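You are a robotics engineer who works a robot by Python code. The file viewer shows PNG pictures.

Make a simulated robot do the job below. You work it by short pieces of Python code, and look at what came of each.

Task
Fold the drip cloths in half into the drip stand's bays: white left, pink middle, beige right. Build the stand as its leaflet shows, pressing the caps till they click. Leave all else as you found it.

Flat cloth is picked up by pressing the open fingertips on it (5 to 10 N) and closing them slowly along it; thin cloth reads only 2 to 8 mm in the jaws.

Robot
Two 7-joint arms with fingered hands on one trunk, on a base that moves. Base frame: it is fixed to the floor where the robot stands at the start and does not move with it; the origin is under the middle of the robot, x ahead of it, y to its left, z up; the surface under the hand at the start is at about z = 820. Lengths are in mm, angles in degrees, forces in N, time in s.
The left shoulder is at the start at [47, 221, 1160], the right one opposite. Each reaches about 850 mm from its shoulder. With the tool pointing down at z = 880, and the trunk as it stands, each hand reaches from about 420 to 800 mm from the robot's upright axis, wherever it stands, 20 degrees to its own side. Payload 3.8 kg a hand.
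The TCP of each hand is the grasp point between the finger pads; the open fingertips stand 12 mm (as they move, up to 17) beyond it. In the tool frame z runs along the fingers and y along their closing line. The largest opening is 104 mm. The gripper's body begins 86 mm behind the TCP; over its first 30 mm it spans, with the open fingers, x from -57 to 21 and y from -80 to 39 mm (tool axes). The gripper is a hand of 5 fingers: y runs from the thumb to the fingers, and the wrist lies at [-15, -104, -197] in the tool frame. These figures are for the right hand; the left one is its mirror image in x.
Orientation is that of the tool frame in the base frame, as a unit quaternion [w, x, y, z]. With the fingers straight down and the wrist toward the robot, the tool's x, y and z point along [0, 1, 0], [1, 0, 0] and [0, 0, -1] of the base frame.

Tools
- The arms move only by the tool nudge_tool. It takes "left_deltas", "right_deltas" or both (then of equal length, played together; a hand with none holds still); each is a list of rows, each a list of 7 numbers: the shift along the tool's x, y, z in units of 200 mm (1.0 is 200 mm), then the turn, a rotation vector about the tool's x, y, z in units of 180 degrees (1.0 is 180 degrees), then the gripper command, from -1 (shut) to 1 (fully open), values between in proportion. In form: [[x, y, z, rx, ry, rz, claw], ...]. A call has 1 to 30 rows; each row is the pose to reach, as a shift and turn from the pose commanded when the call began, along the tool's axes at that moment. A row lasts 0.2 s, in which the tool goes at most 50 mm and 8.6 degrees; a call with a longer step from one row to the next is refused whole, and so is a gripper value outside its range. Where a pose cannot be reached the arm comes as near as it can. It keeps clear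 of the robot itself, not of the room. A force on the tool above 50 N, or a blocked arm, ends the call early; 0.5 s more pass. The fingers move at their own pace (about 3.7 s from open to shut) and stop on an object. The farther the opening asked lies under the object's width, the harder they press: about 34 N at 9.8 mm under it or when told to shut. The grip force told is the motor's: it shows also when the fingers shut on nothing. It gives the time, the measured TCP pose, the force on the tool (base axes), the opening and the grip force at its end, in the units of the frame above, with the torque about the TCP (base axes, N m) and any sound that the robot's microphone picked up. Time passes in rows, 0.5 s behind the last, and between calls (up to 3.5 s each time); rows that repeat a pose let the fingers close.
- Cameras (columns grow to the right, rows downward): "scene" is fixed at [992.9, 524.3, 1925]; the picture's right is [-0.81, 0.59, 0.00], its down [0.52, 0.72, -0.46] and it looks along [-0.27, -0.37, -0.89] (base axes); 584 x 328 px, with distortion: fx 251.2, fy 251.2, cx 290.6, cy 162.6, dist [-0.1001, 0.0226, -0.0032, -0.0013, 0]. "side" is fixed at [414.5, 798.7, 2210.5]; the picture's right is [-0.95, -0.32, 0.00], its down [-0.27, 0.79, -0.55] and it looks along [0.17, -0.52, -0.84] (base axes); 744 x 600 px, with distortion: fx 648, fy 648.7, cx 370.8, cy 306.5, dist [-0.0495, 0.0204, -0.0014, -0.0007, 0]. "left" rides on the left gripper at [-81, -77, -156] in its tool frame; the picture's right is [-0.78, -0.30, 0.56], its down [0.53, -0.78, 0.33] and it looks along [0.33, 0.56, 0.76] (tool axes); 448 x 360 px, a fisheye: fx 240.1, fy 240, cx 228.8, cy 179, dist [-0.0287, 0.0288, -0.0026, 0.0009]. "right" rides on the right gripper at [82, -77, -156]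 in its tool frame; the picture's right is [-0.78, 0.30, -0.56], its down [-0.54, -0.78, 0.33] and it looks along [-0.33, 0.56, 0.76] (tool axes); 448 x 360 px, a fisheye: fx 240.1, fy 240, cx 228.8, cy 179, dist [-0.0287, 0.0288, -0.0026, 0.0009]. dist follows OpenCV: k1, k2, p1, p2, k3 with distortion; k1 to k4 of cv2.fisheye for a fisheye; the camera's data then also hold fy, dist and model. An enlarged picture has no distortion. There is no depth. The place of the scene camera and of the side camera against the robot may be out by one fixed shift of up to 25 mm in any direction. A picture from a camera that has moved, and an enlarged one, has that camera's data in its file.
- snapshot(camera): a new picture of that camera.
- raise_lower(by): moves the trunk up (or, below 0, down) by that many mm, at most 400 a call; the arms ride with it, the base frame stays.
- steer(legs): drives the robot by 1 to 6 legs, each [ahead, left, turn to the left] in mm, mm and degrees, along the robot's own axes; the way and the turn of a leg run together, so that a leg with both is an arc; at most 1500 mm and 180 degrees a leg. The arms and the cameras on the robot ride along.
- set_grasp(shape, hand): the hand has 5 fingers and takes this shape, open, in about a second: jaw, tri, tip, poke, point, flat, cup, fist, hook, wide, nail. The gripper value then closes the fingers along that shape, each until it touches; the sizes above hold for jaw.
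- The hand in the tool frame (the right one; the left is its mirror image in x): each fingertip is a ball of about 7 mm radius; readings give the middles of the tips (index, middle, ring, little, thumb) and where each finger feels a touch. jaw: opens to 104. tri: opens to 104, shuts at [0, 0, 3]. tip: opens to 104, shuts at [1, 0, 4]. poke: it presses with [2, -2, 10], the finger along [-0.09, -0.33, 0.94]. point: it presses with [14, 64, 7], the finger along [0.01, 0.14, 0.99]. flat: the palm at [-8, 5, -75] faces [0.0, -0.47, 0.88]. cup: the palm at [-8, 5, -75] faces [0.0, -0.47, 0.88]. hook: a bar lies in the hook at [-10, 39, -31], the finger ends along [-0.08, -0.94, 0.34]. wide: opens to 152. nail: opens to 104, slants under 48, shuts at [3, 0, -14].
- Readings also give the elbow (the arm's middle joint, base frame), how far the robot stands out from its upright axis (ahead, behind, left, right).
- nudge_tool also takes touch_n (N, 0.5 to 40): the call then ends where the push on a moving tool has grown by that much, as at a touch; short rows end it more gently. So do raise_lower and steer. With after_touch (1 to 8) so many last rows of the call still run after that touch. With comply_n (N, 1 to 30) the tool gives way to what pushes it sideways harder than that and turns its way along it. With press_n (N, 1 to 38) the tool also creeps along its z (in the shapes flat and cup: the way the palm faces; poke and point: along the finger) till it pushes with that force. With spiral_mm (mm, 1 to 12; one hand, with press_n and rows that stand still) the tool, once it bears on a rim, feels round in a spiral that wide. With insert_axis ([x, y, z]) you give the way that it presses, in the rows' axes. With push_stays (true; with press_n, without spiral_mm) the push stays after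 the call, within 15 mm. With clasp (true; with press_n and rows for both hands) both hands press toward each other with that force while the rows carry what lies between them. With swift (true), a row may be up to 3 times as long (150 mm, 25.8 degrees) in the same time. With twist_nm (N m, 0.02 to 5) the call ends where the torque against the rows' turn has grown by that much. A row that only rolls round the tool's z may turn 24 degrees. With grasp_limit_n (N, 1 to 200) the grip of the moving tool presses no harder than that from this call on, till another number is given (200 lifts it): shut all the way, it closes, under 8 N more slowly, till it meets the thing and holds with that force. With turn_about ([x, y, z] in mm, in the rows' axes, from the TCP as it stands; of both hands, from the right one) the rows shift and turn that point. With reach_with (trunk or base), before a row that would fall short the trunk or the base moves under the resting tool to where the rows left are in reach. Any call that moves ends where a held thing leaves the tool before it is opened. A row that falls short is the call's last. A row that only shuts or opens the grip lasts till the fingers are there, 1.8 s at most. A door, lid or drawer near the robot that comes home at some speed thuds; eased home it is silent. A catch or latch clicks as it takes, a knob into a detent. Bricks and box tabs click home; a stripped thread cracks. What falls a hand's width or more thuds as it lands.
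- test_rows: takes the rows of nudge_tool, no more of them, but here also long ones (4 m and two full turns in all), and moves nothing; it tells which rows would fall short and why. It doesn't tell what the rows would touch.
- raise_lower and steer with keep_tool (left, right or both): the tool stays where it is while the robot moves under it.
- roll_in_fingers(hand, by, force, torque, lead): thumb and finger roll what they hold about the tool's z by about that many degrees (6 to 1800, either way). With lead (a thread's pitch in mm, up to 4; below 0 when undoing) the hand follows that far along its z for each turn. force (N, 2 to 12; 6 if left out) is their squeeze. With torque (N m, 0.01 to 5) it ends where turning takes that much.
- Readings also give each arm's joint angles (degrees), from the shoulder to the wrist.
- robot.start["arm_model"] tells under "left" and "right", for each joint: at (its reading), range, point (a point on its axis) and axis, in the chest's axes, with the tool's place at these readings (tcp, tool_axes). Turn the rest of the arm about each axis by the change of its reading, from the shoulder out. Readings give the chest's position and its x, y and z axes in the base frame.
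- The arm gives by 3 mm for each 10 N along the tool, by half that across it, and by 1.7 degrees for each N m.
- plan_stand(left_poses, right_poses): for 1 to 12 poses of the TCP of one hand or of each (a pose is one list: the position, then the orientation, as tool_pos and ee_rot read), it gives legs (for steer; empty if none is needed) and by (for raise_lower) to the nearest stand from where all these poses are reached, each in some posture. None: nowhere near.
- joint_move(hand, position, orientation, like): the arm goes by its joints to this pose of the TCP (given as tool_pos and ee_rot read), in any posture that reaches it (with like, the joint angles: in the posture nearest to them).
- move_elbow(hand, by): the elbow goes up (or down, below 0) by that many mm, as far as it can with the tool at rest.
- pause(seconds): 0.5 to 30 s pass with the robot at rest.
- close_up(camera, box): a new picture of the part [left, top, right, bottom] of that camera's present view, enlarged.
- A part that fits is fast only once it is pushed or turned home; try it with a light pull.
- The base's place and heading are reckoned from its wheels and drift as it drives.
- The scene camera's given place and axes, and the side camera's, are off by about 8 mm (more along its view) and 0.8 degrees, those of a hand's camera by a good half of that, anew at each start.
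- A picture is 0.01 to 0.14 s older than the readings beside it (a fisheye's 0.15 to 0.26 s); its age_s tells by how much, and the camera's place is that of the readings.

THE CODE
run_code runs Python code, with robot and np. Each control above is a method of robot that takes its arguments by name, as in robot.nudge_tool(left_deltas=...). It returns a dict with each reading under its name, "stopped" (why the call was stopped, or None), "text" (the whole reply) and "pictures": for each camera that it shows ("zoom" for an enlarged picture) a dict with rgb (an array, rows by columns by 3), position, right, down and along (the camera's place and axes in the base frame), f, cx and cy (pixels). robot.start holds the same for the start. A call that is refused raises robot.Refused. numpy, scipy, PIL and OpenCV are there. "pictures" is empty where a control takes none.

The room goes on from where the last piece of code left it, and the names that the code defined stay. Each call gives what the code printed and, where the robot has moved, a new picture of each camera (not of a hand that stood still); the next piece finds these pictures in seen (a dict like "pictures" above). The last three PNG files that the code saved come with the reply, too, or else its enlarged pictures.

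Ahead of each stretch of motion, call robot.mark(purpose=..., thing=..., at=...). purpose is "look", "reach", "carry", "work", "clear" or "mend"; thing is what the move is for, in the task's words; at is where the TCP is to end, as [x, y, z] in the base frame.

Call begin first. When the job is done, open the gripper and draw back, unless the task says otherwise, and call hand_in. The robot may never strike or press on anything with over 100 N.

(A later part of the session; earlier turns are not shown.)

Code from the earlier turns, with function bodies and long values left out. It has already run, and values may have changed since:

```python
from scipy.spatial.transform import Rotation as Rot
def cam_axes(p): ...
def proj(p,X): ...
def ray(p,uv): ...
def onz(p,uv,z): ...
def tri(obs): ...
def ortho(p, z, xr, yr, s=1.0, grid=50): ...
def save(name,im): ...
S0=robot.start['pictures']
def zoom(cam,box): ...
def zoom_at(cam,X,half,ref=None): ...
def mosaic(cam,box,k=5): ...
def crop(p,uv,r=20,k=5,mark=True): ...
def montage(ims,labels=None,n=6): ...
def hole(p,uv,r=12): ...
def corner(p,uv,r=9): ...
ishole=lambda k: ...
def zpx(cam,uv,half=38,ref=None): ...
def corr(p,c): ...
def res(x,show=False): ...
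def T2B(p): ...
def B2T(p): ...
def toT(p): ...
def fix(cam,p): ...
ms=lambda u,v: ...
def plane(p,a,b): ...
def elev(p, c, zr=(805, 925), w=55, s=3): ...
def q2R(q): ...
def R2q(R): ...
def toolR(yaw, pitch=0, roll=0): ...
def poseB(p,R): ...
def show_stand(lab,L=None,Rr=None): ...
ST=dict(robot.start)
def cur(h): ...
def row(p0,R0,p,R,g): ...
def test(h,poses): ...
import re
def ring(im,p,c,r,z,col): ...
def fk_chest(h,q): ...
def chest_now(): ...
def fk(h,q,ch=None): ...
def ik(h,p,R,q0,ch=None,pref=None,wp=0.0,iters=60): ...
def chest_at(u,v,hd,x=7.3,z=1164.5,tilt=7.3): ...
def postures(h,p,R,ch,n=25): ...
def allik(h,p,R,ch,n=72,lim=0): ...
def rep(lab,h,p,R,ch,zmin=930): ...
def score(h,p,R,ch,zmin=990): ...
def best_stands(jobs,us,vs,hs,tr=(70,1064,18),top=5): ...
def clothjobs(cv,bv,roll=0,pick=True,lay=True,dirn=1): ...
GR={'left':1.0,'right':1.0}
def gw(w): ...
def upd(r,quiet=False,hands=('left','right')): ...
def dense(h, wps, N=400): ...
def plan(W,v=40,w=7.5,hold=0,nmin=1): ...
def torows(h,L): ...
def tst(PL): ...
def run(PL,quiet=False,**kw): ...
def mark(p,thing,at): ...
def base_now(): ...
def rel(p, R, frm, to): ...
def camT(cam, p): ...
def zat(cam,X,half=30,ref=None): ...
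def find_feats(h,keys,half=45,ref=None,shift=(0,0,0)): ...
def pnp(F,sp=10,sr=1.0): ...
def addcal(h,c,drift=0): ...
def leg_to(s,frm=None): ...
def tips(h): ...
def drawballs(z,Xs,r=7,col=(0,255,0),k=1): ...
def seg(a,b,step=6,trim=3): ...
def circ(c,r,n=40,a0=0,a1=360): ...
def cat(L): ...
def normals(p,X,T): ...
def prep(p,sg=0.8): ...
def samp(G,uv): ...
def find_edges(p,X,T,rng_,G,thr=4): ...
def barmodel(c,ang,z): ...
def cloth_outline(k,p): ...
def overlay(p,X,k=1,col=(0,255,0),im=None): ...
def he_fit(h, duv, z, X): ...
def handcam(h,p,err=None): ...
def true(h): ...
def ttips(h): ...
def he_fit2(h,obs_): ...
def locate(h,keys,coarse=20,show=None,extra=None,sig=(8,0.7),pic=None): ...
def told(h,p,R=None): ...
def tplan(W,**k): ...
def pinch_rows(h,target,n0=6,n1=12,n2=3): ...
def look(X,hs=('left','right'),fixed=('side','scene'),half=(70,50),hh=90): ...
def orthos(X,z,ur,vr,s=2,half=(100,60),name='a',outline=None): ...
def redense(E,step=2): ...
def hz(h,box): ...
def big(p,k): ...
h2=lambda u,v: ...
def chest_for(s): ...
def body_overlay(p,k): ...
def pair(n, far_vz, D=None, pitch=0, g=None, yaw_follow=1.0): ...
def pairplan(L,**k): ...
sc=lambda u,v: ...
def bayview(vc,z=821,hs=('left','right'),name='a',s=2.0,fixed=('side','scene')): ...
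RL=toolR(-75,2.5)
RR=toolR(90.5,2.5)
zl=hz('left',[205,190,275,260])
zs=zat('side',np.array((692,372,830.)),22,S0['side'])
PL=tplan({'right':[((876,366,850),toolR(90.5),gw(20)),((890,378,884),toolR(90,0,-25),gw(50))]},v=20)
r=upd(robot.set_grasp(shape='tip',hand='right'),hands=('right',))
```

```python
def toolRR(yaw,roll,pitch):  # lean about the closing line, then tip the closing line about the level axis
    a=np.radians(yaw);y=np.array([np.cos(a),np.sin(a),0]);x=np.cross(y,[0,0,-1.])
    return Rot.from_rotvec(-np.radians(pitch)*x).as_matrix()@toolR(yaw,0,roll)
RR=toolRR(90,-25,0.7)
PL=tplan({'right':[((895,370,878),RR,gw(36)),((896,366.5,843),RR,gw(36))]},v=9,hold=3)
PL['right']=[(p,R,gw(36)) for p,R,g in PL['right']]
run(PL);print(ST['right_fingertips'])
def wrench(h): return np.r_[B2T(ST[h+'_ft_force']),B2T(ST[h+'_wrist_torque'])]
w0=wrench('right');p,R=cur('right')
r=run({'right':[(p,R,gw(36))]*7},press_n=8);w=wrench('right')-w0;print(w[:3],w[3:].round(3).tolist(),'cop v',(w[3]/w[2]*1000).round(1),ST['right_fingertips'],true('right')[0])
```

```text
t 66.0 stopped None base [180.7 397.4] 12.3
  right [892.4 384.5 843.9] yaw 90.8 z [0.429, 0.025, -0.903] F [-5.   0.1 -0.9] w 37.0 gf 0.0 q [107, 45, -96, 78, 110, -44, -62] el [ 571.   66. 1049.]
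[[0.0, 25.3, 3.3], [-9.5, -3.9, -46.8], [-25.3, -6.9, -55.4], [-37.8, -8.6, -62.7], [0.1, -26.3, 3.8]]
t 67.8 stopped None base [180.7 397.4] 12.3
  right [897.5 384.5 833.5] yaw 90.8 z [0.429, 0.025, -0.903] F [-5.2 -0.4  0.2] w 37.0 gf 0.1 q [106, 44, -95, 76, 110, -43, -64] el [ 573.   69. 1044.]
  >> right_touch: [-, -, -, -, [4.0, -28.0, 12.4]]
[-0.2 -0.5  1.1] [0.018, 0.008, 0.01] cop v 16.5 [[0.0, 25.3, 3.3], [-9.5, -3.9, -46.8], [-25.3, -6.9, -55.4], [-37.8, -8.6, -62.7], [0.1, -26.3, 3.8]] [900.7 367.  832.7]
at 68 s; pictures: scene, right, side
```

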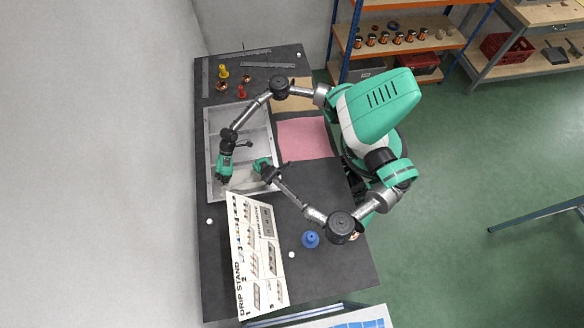

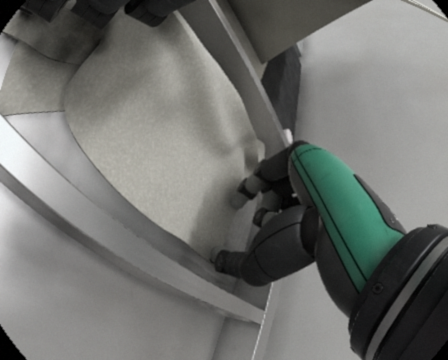

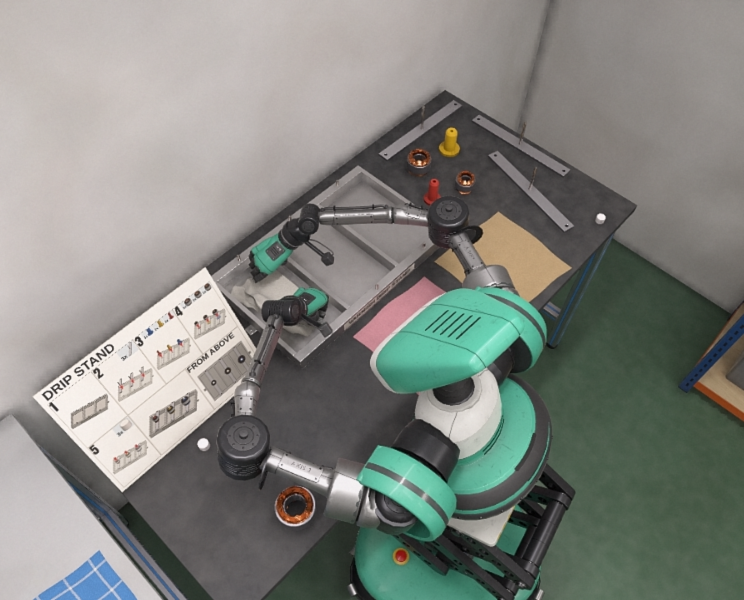

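```python
p,R=cur('right');R2=Rot.from_rotvec([-np.radians(2.4),0,0]).as_matrix()@R;print(R2[:,2].round(3).tolist())
r=run({'right':[(p,R2,gw(36))]*9},press_n=8);w=wrench('right')-w0;print(w[:3],w[3:].round(3).tolist(),'cop v',(w[3]/w[2]*1000).round(1),ST['right_fingertips'],true('right')[0])
save('a',big(zoom('right',[180,165,290,275]),1.6))
```

```text
[0.429, -0.013, -0.903]
t 70.1 stopped None base [180.7 397.4] 12.3
  right [900.  385.4 832.9] yaw 91.0 z [0.433, -0.003, -0.901] F [-6.9 -0.4  6.1] w 36.7 gf 0.1 q [106, 43, -96, 75, 108, -44, -63] el [ 576.   76. 1046.]
  >> right_touch: [[2.9, 26.5, 12.3], -, -, -, -]
[-1.9 -0.4  7. ] [0.204, -0.059, 0.04] cop v 29.2 [[0.0, 25.3, 3.3], [-9.5, -3.9, -46.8], [-25.3, -6.9, -55.4], [-37.8, -8.6, -62.7], [0.1, -26.3, 3.8]] [903.2 367.8 832.1]
at 70 s; pictures: scene, side, a.png
```

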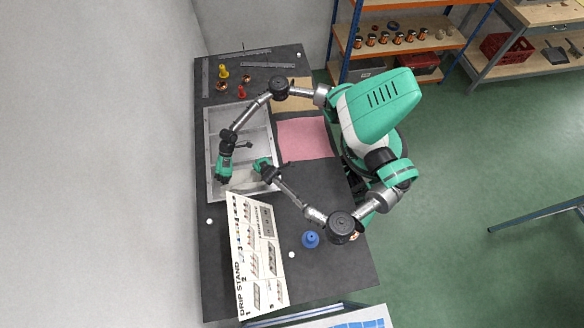

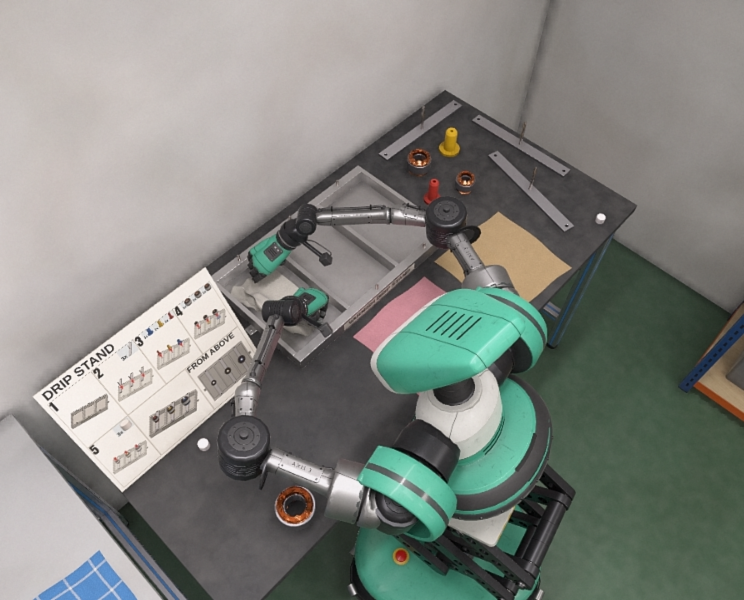

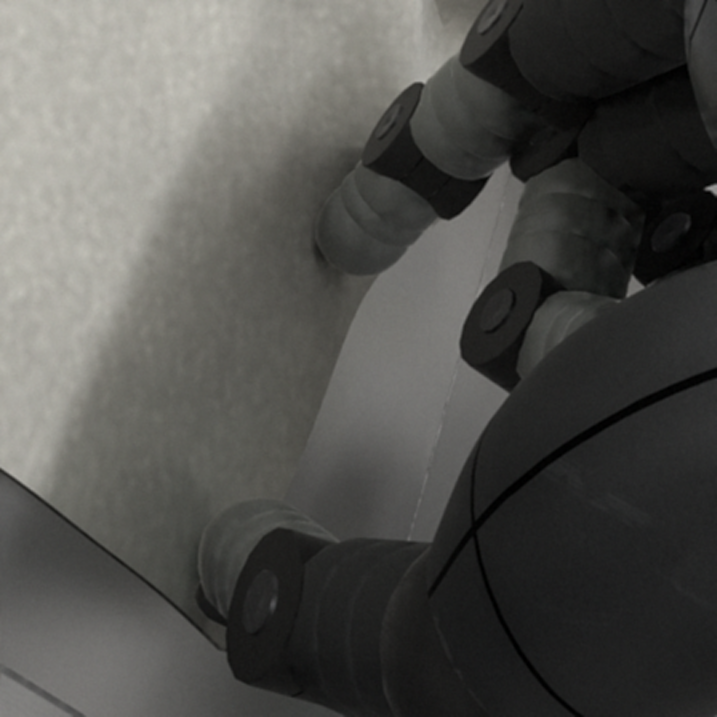

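```python
p,R=cur('right');d=Rot.from_rotvec([np.radians(1.0),0,0]).as_matrix()
r=run({'right':[(p,d@R,gw(36))]*5},press_n=10);w=wrench('right')-w0;print(w[:3],w[3:].round(3).tolist(),'cop v',(w[3]/w[2]*1000).round(1))
if abs(w[3]/w[2]*1000)<21:
    p,R=cur('right');r=run({'right':[(p,R,float(g)) for g in np.linspace(gw(36),-1,10)[1:]]+[(p,R,-1.0)]*2},press_n=10);print(ST['right_fingertips'],true('right')[0])
save('a',big(zoom('right',[180,165,290,275]),1.6))
```

```text
t 71.4 stopped None base [180.7 397.4] 12.3
  right [899.7 385.1 832.7] yaw 90.8 z [0.434, 0.002, -0.901] F [-6.9  0.2  7.6] w 35.7 gf 0.1 q [106, 43, -96, 75, 108, -44, -63] el [ 575.   74. 1045.]
  >> right_touch: [[2.8, 26.6, 11.8], -, -, -, [2.3, -29.0, 12.6]]
[-1.9  0.1  8.5] [-0.113, -0.042, -0.04] cop v -13.3
t 75.1 stopped None base [180.7 397.4] 12.3
  right [900.7 385.5 831.5] yaw 90.9 z [0.434, 0.008, -0.901] F [-6.1  0.1  8.2] w 10.1 gf 34.0 q [105, 43, -95, 75, 109, -44, -64] el [ 575.   74. 1043.]
  >> right_touch: [[3.9, 8.7, 9.9], -, -, -, -]
[[1.2, 8.6, 1.9], [-7.5, -1.4, -59.5], [-24.9, -5.4, -65.3], [-37.0, -4.8, -69.5], [0.6, -3.2, 0.0]] [903.9 368.  830.7]
at 75 s; pictures: scene, right, side, a.png
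```

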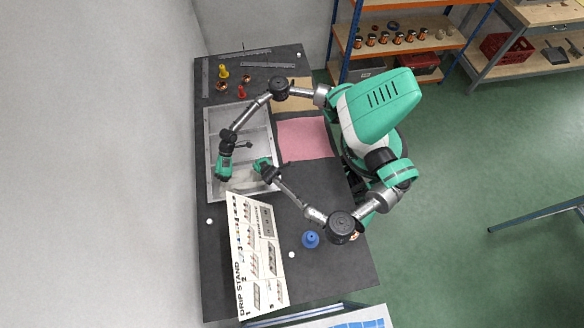

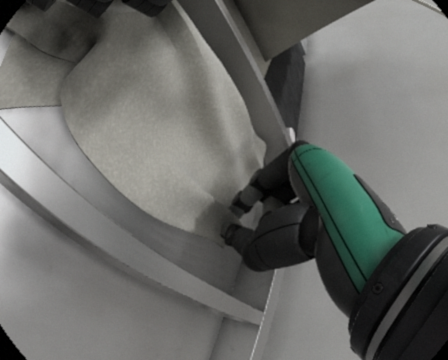

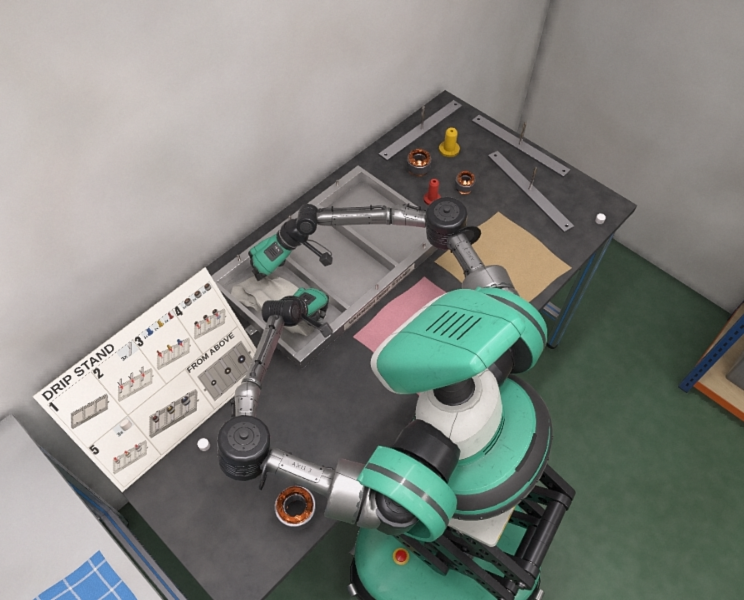

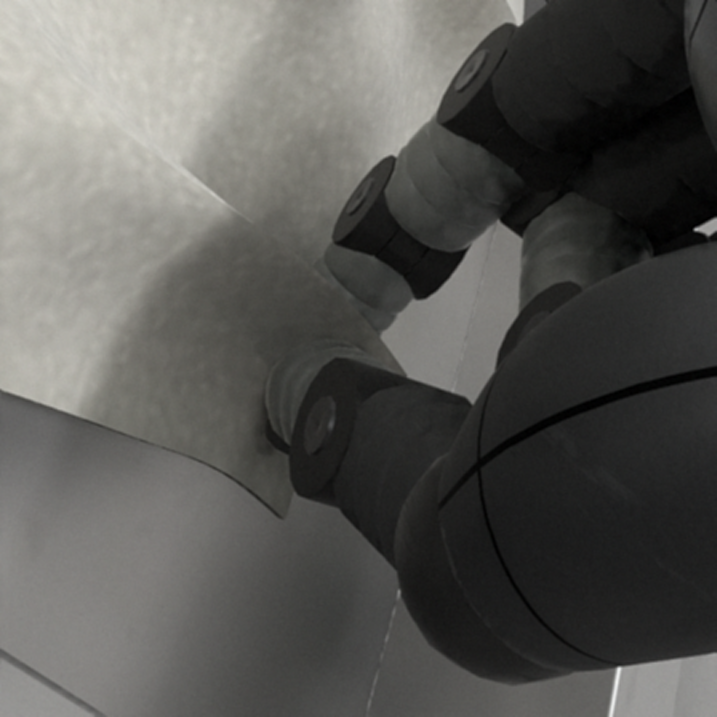

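```python
RLh=toolR(-85);RRh=toolR(90,0,-25)
PL=tplan({'left':[((691,378,880),toolR(-78),None),((689,410,980),RLh,None),((688,440,1080),RLh,None)],'right':[((908,374,880),RRh,None),((916,410,980),RRh,None),((918,440,1080),RRh,None)]},v=20,hold=3)
if tst(PL): r=run(PL)
look((800,440,960),half=(100,60),hh=140)
```

```text
test 18 rows: every row is in reach
t 76.1 stopped stopped in row 3 (left hand): the held thing left the tool; the commanded pose is now the measured one base [180.7 397.4] 12.3
  left [690.4 387.6 867.9] yaw -76.9 z [0.002, -0.012, -1.0] F [ 0.5 -0.3  0.1] w 3.4 gf 0.0 q [114, 19, -98, 89, 114, -50, -25] el [ 481.  755. 1086.]
  right [905.1 388.6 863. ] yaw 90.9 z [0.421, -0.001, -0.907] F [-5.2 -0.3 -1.2] w 7.4 gf 15.7 q [108, 42, -93, 73, 109, -48, -63] el [ 578.   81. 1054.]
  >> stopped in row 3 (left hand): the held thing left the tool; the commanded pose is now the measured one
at 76 s; pictures: scene, right, left, side, v1.png, v2.png
```

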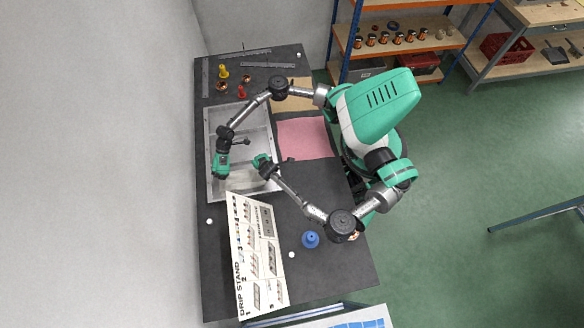

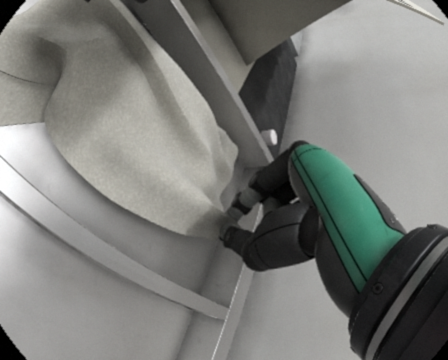

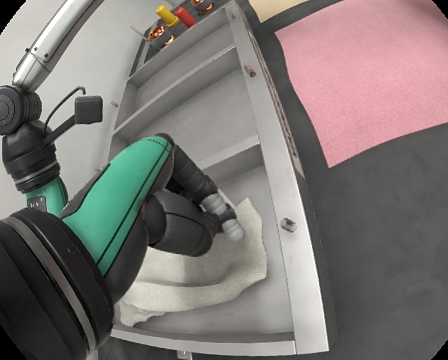

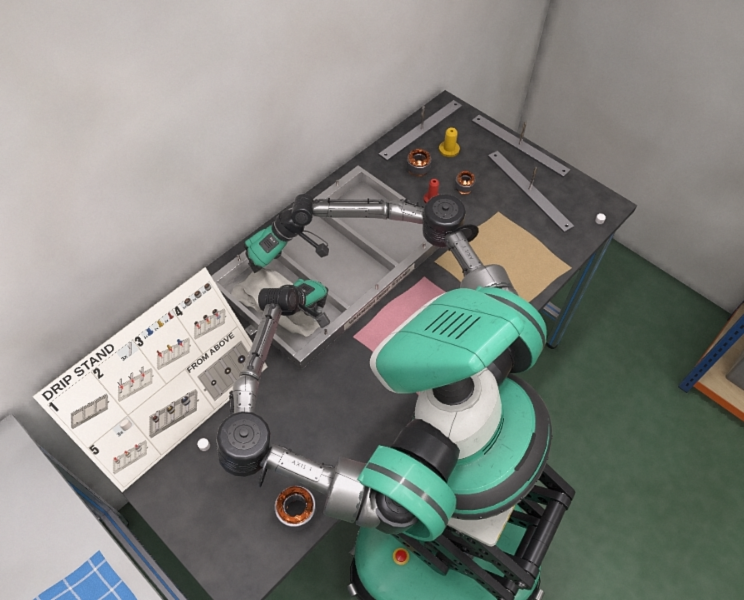

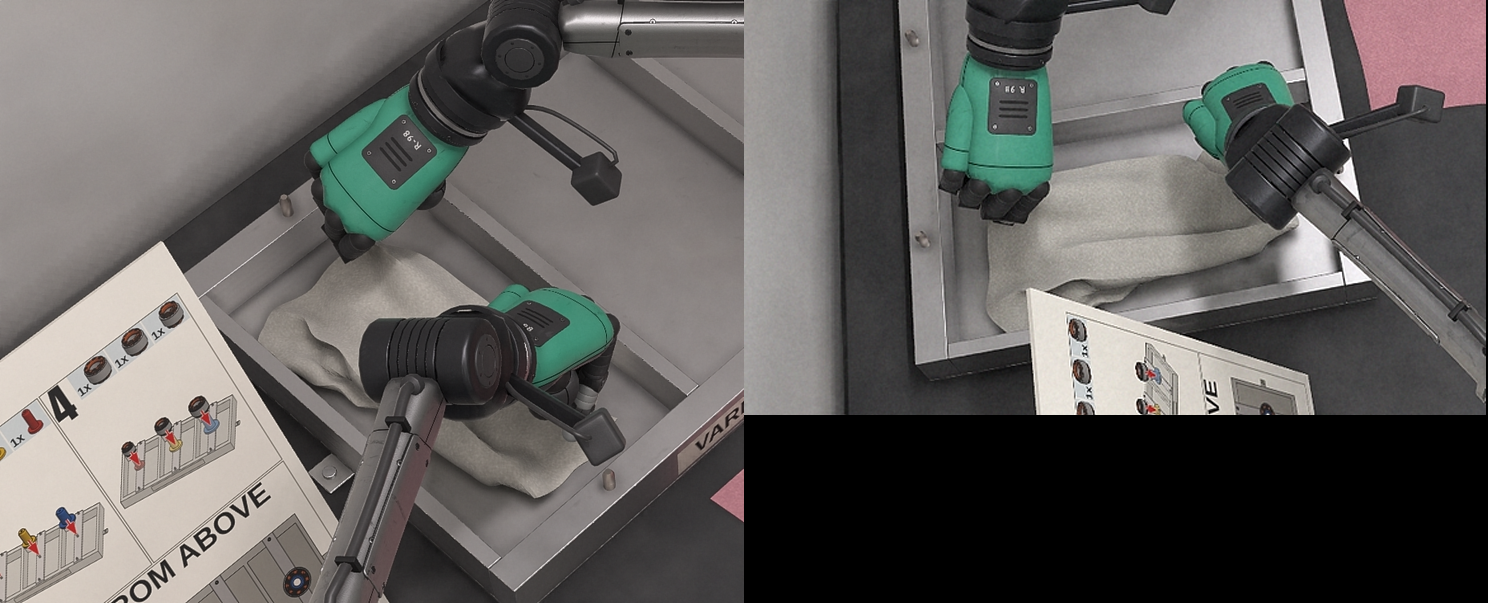

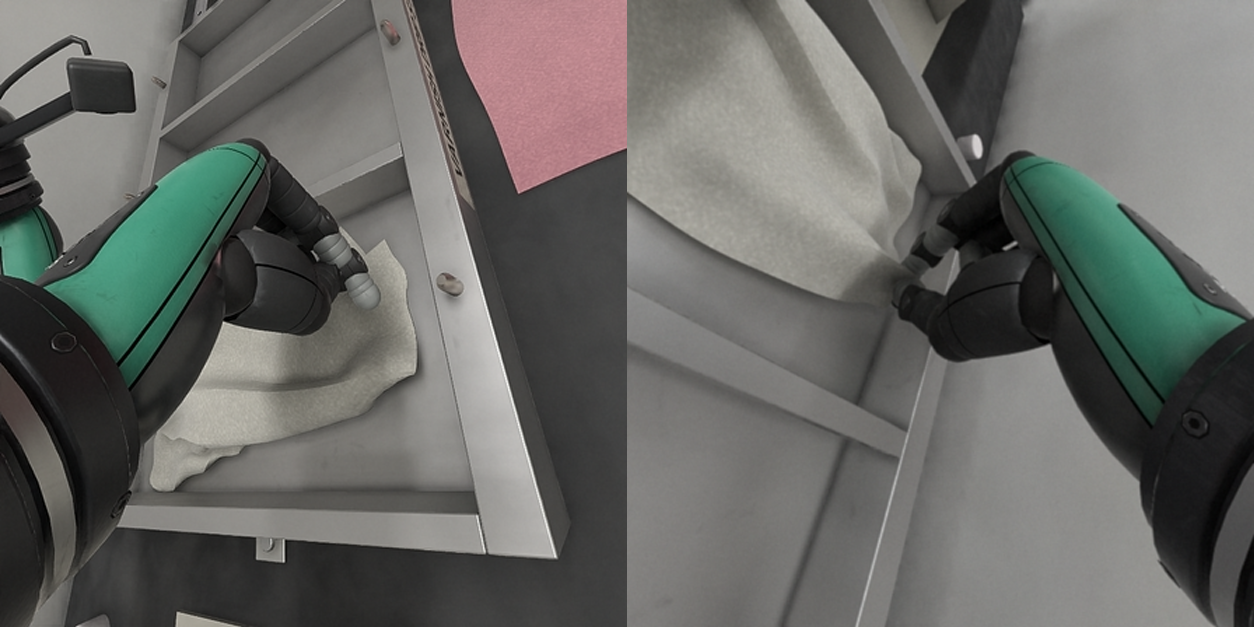

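```python
print(ST['left_fingertips'],ST['right_fingertips'])
GR['right']=-1.0
p,R=cur('left');r=run({'left':[(p,R,gw(36))]*2});print(ST['left_fingertips'])
locate('left',['p','b','tray','table'],4);locate('right',['tray','leaf'],4)
bayview(393.5)
z=handcam('left',zoom('left',[170,150,300,280]));T_=ttips('left')[[0,4]];im=drawballs(z,T_,k=1.7);T2=T_.copy();T2[:,2]=821;overlay(z,T2,1.7,(255,0,0),im)
save('b',montage([im,big(zoom('right',[0,30,120,150]),1.7)],n=2))
```

```text
[[-6.3, -16.7, -8.2], [8.9, -0.4, -54.9], [24.9, -6.4, -63.7], [36.6, -6.4, -68.3], [4.8, 10.7, -6.5]] [[1.3, 7.6, 3.2], [-8.5, -1.9, -59.4], [-24.8, -3.4, -67.2], [-37.2, -5.0, -72.3], [0.3, -4.7, 1.3]]
t 77.7 stopped None base [180.7 397.4] 12.3
  left [690.2 387.6 868.1] yaw -76.9 z [0.002, -0.012, -1.0] F [-0.  -0.2 -0.2] w 35.7 gf 0.2 q [114, 19, -98, 89, 114, -50, -25] el [ 481.  755. 1086.]
[[-0.6, 25.7, 3.5], [10.0, -4.5, -48.2], [25.1, -7.1, -55.3], [36.4, -7.6, -61.5], [0.9, -26.3, 2.8]]
left err [  0.8 -10.8  -1.3] [0.01, -0.03, -0.2] pts 574 / 629 med px 0.25 true [691.  376.8 866.8]
right err [ -0.2 -18.2   0.2] [-0.74, 0.08, -1.02] pts 130 / 139 med px 0.19 true [904.7 370.9 863.2]
at 78 s; pictures: scene, left, side, a.png, b.png
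```

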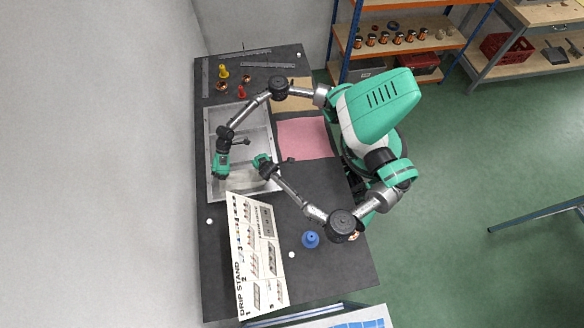

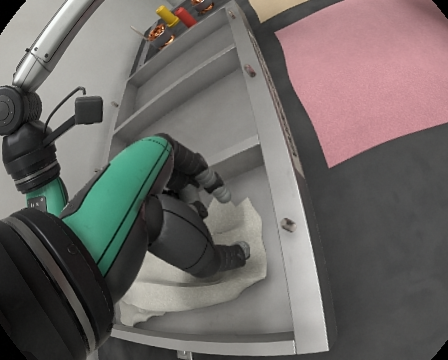

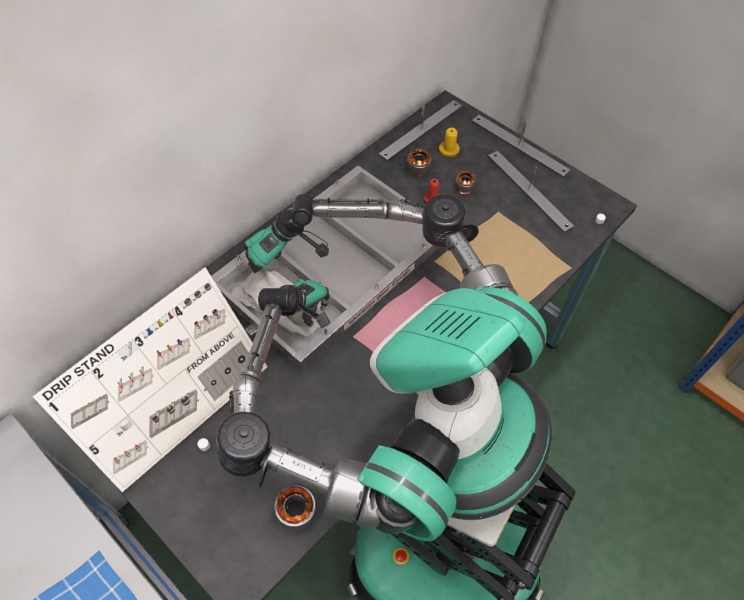

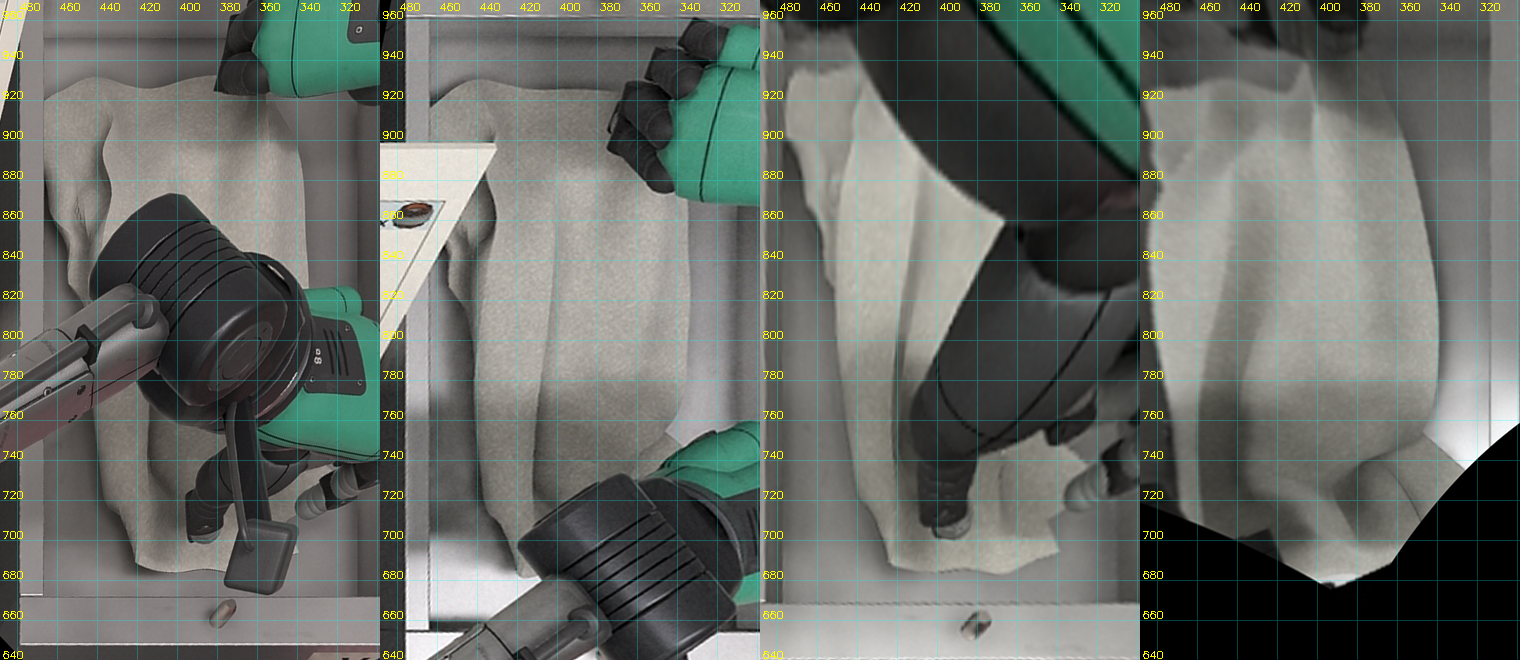

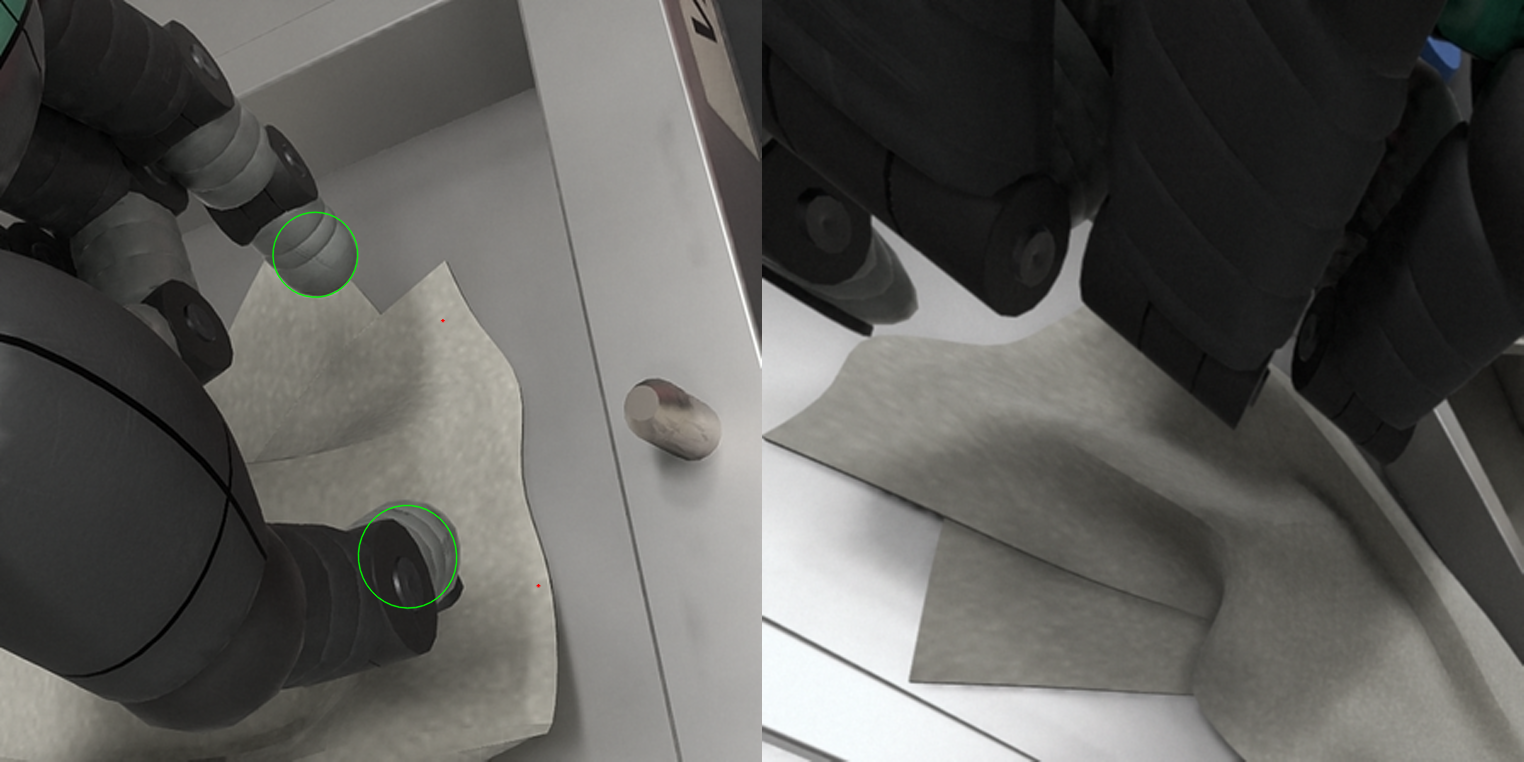

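```python
def cop(h,w0):
    w=wrench(h)-w0;p,R=cur(h);y=R[:,1].copy();y[2]=0;y/=np.linalg.norm(y);ax=np.cross(y,[0,0,1.])
    # lever along the closing line from the torque, less the part from the side force at the tips' depth
    return (w[3:]@ax-0.010*(w[:3]@y))/w[2]*1000,w[2]
def touching(h,r):
    m=re.search(h+r'_touch: (.*)',r['text']);return m.group(1) if m else '-'
def tipped(h,deg):
    p,R=cur(h);y=R[:,1].copy();y[2]=0;y/=np.linalg.norm(y);return p,Rot.from_rotvec(np.radians(deg)*np.cross(y,[0,0,1.])).as_matrix()@R
RL=toolRR(-80.5,0,0.3)
PL=tplan({'left':[((695,370.5,838),RL,gw(33))]},v=14,hold=1);PL['left']=[(p,R,gw(33)) for p,R,g in PL['left']]
run(PL);w0=wrench('left');p,R=cur('left')
r=run({'left':[(p,R,gw(33))]*10},press_n=10,grasp_limit_n=12);print(cop('left',w0),true('left')[0])
save('a',big(zoom('left',[180,165,290,275]),1.6))
```

```text
t 78.9 stopped None base [180.7 397.4] 12.3
  left [693.9 381.3 839.7] yaw -80.3 z [-0.0, -0.006, -1.0] F [ 0.4 -0.4 -0.4] w 32.5 gf 0.0 q [110, 16, -97, 86, 114, -51, -31] el [ 487.  745. 1066.]
t 81.4 stopped None base [180.7 397.4] 12.3
  left [694.4 381.2 833.4] yaw -80.3 z [0.003, -0.003, -1.0] F [-0.1  0.6  9.2] w 35.3 gf 0.2 q [110, 16, -98, 85, 113, -51, -31] el [ 488.  743. 1063.]
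(np.float64(-31.423768697770882), np.float64(9.6)) [695.2 370.4 832.1]
at 81 s; pictures: scene, left, side, a.png
```

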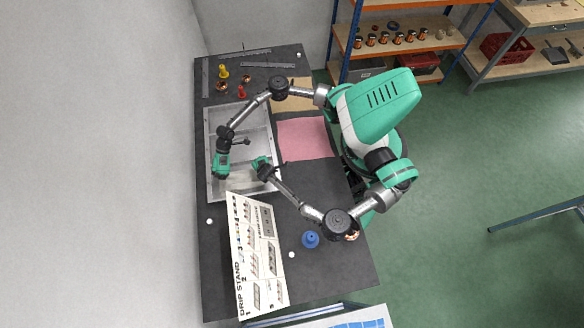

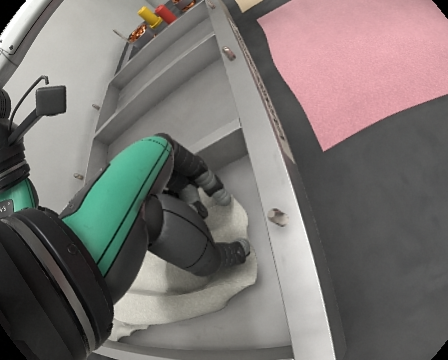

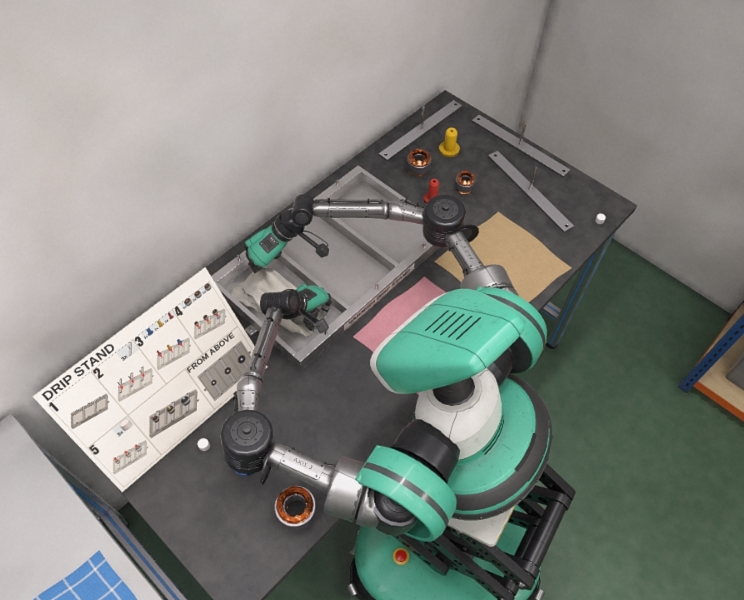

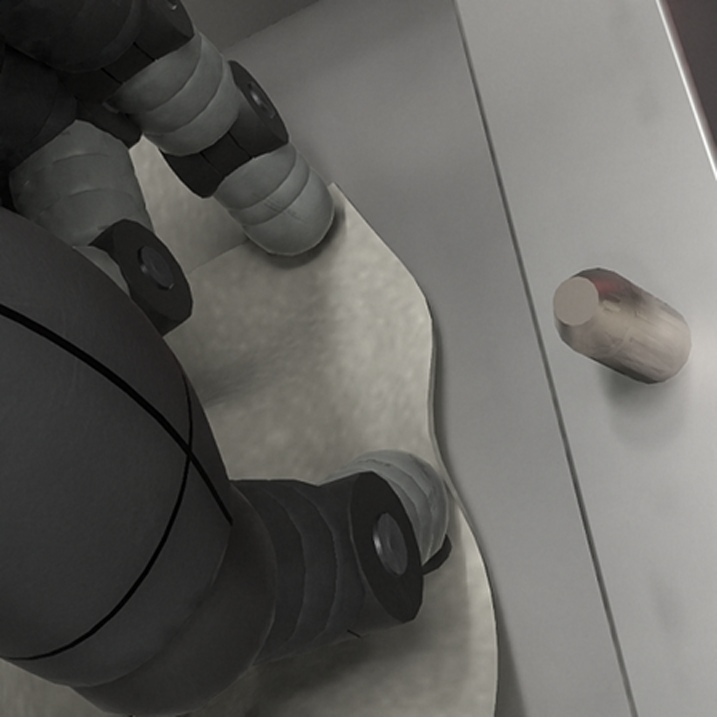

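```python
def balance(h,w0,press=10,step=1.3,tries=4,tol=17):
    last=0
    for i in range(tries):
        c,f=cop(h,w0)
        if abs(c)<tol and f>5: return True
        s=np.sign(c)
        if last and s!=last: step*=0.5
        last=s;p,R=tipped(h,s*step)
        r=run({h:[(p,R,GR[h])]*5},quiet=True,press_n=press);print('tip',s*step,'->',np.round(cop(h,w0),1),cur(h)[1][:,2].round(3).tolist(),touching(h,r))
    c,f=cop(h,w0);return abs(c)<tol and f>5
def close_rows(h,n=9,hold=2):
    p,R=cur(h);return [(p,R,float(g)) for g in np.linspace(GR[h],-1,n+1)[1:]]+[(p,R,-1.0)]*hold
print(tipped('left',-1.3)[1][:,2].round(3).tolist())
if balance('left',w0):
    r=run({'left':close_rows('left')},press_n=10,grasp_limit_n=12);print(ST['left_fingertips'],true('left')[0])
save('a',big(zoom('left',[180,165,290,275]),1.6))
```

```text
[-0.001, 0.019, -1.0]
tip -1.3 -> [-7.5 11.3] [-0.001, 0.016, -1.0] -
t 86.9 stopped None base [180.7 397.4] 12.3
  left [694.1 380.4 832.6] yaw -80.3 z [-0.0, 0.015, -1.0] F [-0.8 -0.2  8.7] w 9.3 gf 12.0 q [110, 15, -98, 85, 112, -51, -30] el [ 489.  740. 1064.]
[[-1.6, 7.7, 2.9], [9.2, -1.9, -57.9], [24.4, -4.8, -65.0], [37.4, -5.9, -69.5], [-1.1, -6.9, 2.0]] [694.9 369.6 831.3]
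at 87 s; pictures: scene, left, side, a.png
```

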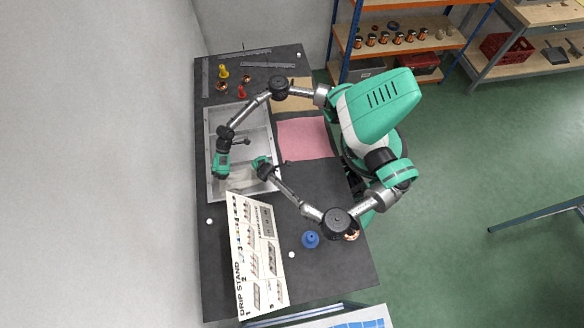

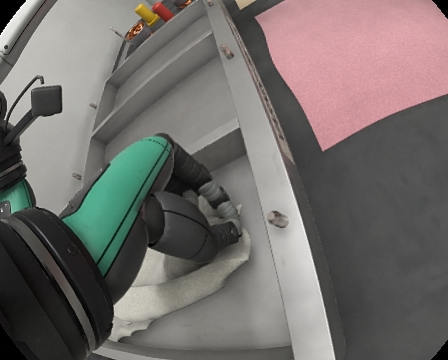

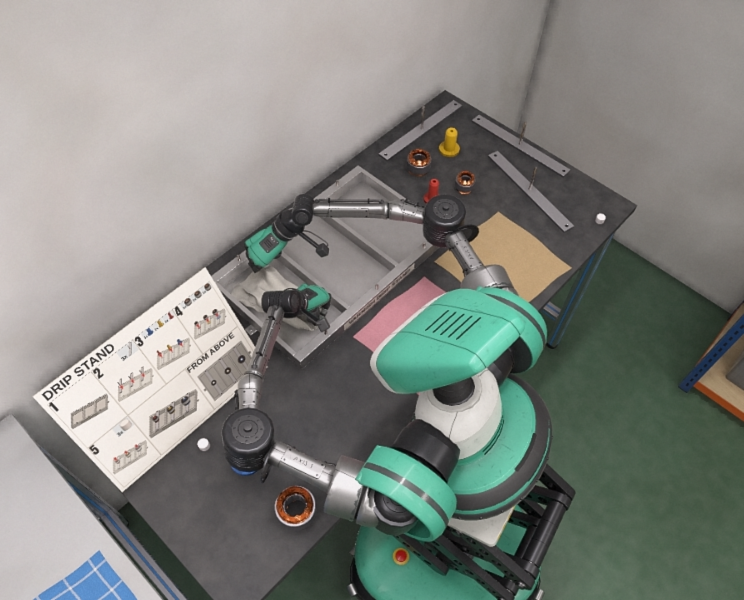

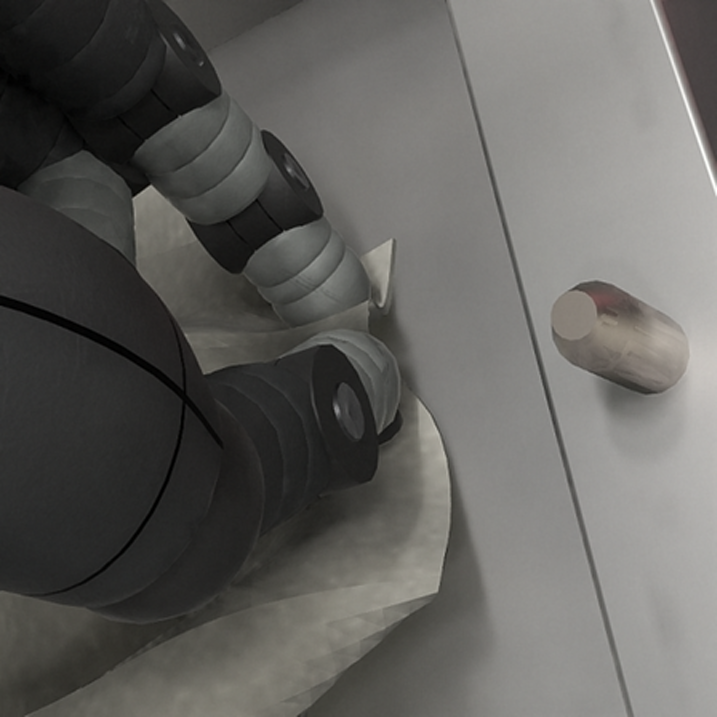

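```python
RLh=toolR(-85);RRh=toolR(90,0,-25)
PL=tplan({'left':[((694,372,862),toolR(-81),None),((691,405,960),RLh,None),((688,440,1080),RLh,None)],'right':[((906,372,872),RRh,None),((914,405,962),RRh,None),((916,440,1080),RRh,None)]},v=18,hold=3)
if tst(PL): r=run(PL,grasp_limit_n=12)
print(ST['left_fingertips'],ST['right_fingertips'])
look((800,440,960),half=(100,60),hh=140)
```

```text
test 19 rows: every row is in reach
t 90.8 stopped None base [180.7 397.4] 12.3
  left [ 688.4  451.1 1075.8] yaw -84.7 z [-0.007, 0.004, -1.0] F [ 0.3 -0.5 -0.3] w 9.3 gf 11.9 q [128, 19, -82, 73, 129, -81, -37] el [ 460.  754. 1155.]
  right [ 917.1  458.5 1078.7] yaw 90.9 z [0.426, 0.013, -0.905] F [-5.1 -0.3 -1.1] w 4.2 gf 5.4 q [125, 19, -86, 42, 113, -70, -62] el [ 586.  191. 1144.]
[[-1.6, 7.7, 2.9], [9.2, -1.9, -57.9], [24.9, -5.3, -65.8], [37.4, -5.9, -69.5], [-1.1, -6.9, 2.0]] [[0.6, 9.3, 3.7], [-9.0, -3.1, -58.6], [-25.3, -5.5, -65.6], [-36.5, -6.1, -70.3], [0.0, -5.6, 1.9]]
at 92 s; pictures: scene, right, left, side, v1.png, v2.png
```

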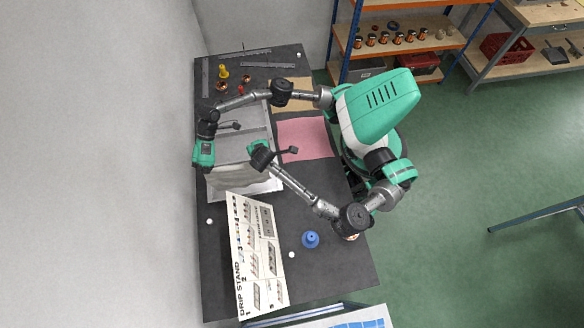

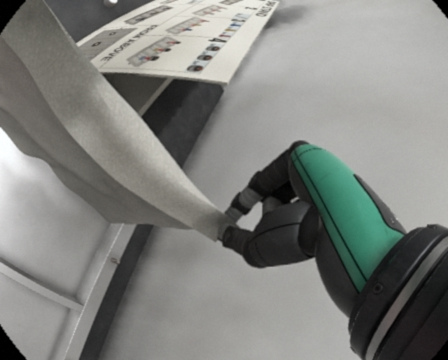

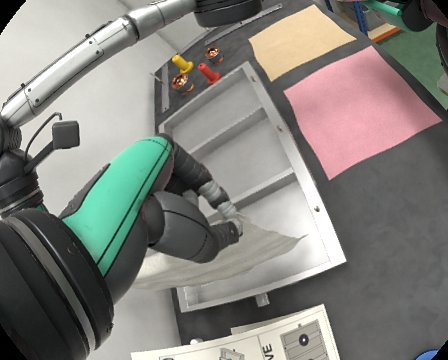

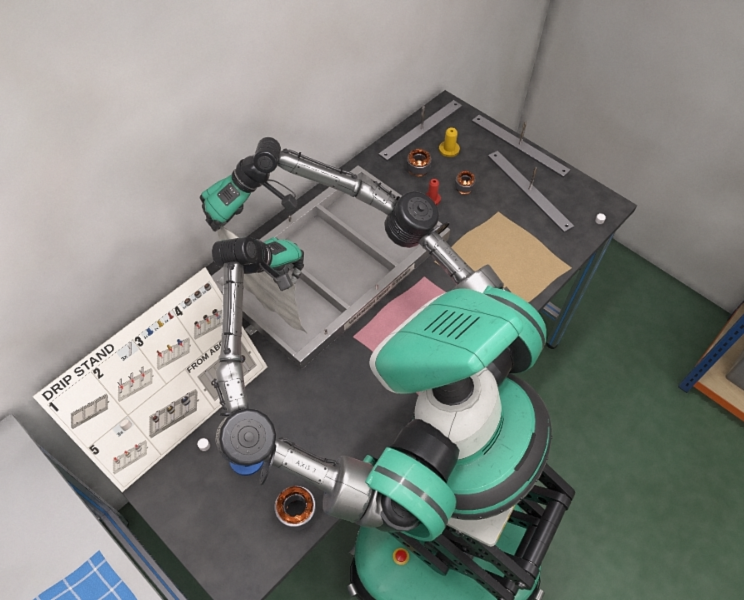

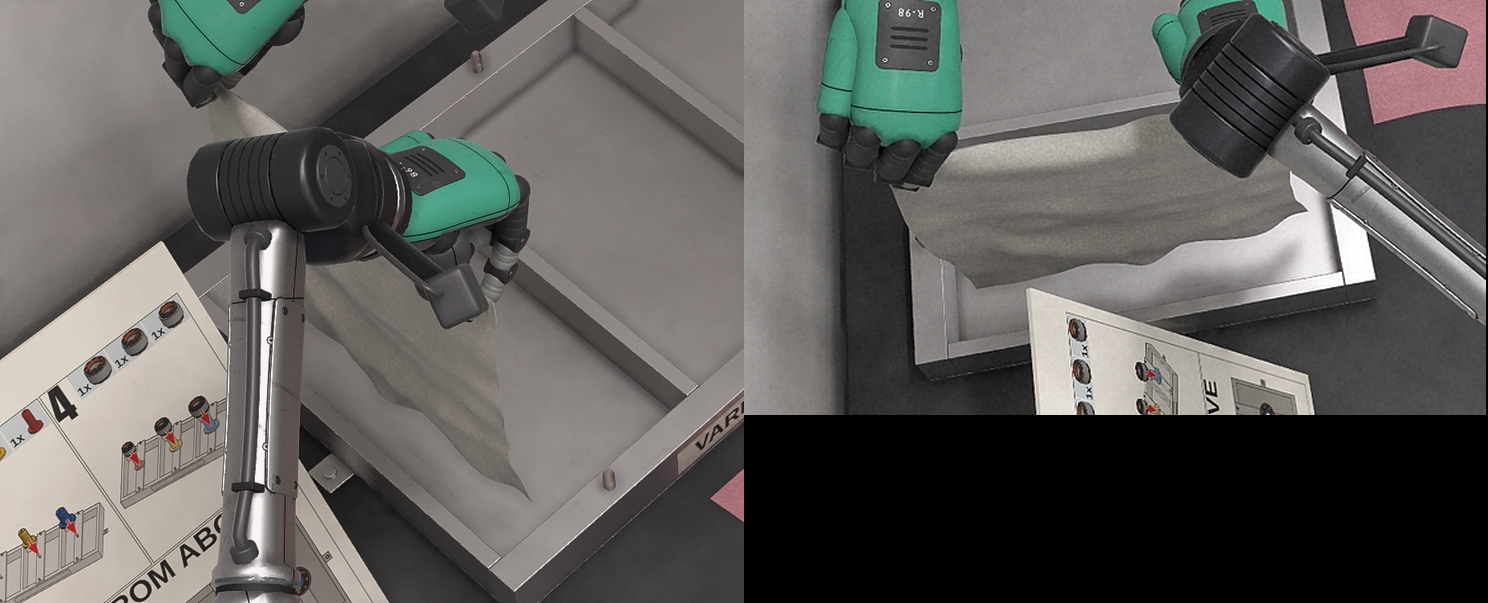

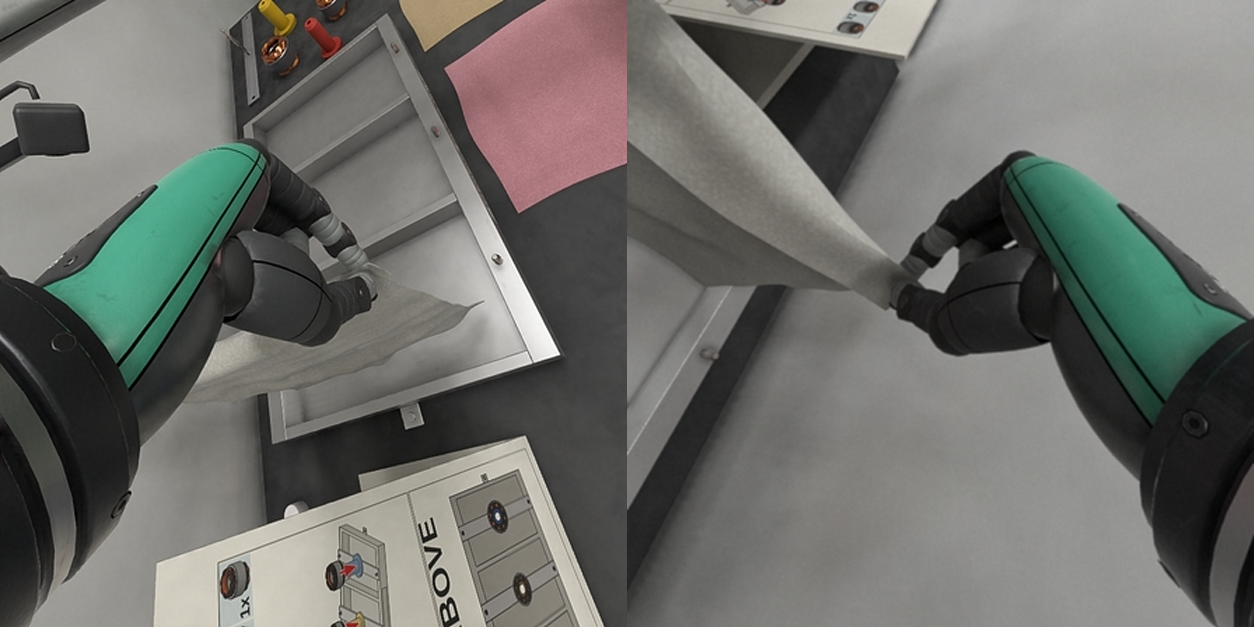

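```python
locate('left',['p','b','tray','table','leaf'],4);locate('right',['tray','leaf'],4)
V={'side':zat('side',np.array((800,440,960.)),100,S0['side']),'scene':zat('scene',np.array((800,440,960.)),60,S0['scene'])}
Lr=handcam('left',seen['left']);Rr_=handcam('right',seen['right'])
print('near low',tri([(V['side'],(532,501)),(V['scene'],sc(1308,211)),(Lr,(307,235))]))
print('far low',tri([(V['scene'],sc(975,289)),(Rr_,(108,223))]))
print('mid low',onz(V['scene'],[sc(1100,267),sc(1200,241)],835))
save('a',big(zat('scene',np.array((800,440,960.)),42,S0['scene']),2))
```

```text
left err [  0.6 -11.7  -1.5] [-0.05, 0.12, -0.31] pts 733 / 786 med px 0.14 true [ 688.9  439.4 1074.3]
right err [  3.6 -18.   -1.7] [-0.14, 0.31, -1.01] pts 190 / 319 med px 0.11 true [ 920.7  440.5 1077. ]
near low (array([674. , 428.2, 855.9]), [np.float64(7.326326684773099), np.float64(4.0497829886402705), np.float64(3.862030092387431)])
far low (array([929.8, 437.8, 854.9]), [np.float64(0.18267553337491382), np.float64(0.18267553337472783)])
mid low [[838.3 429.9 835. ]
 [759.6 423.4 835. ]]
at 92 s; pictures: a.png
```

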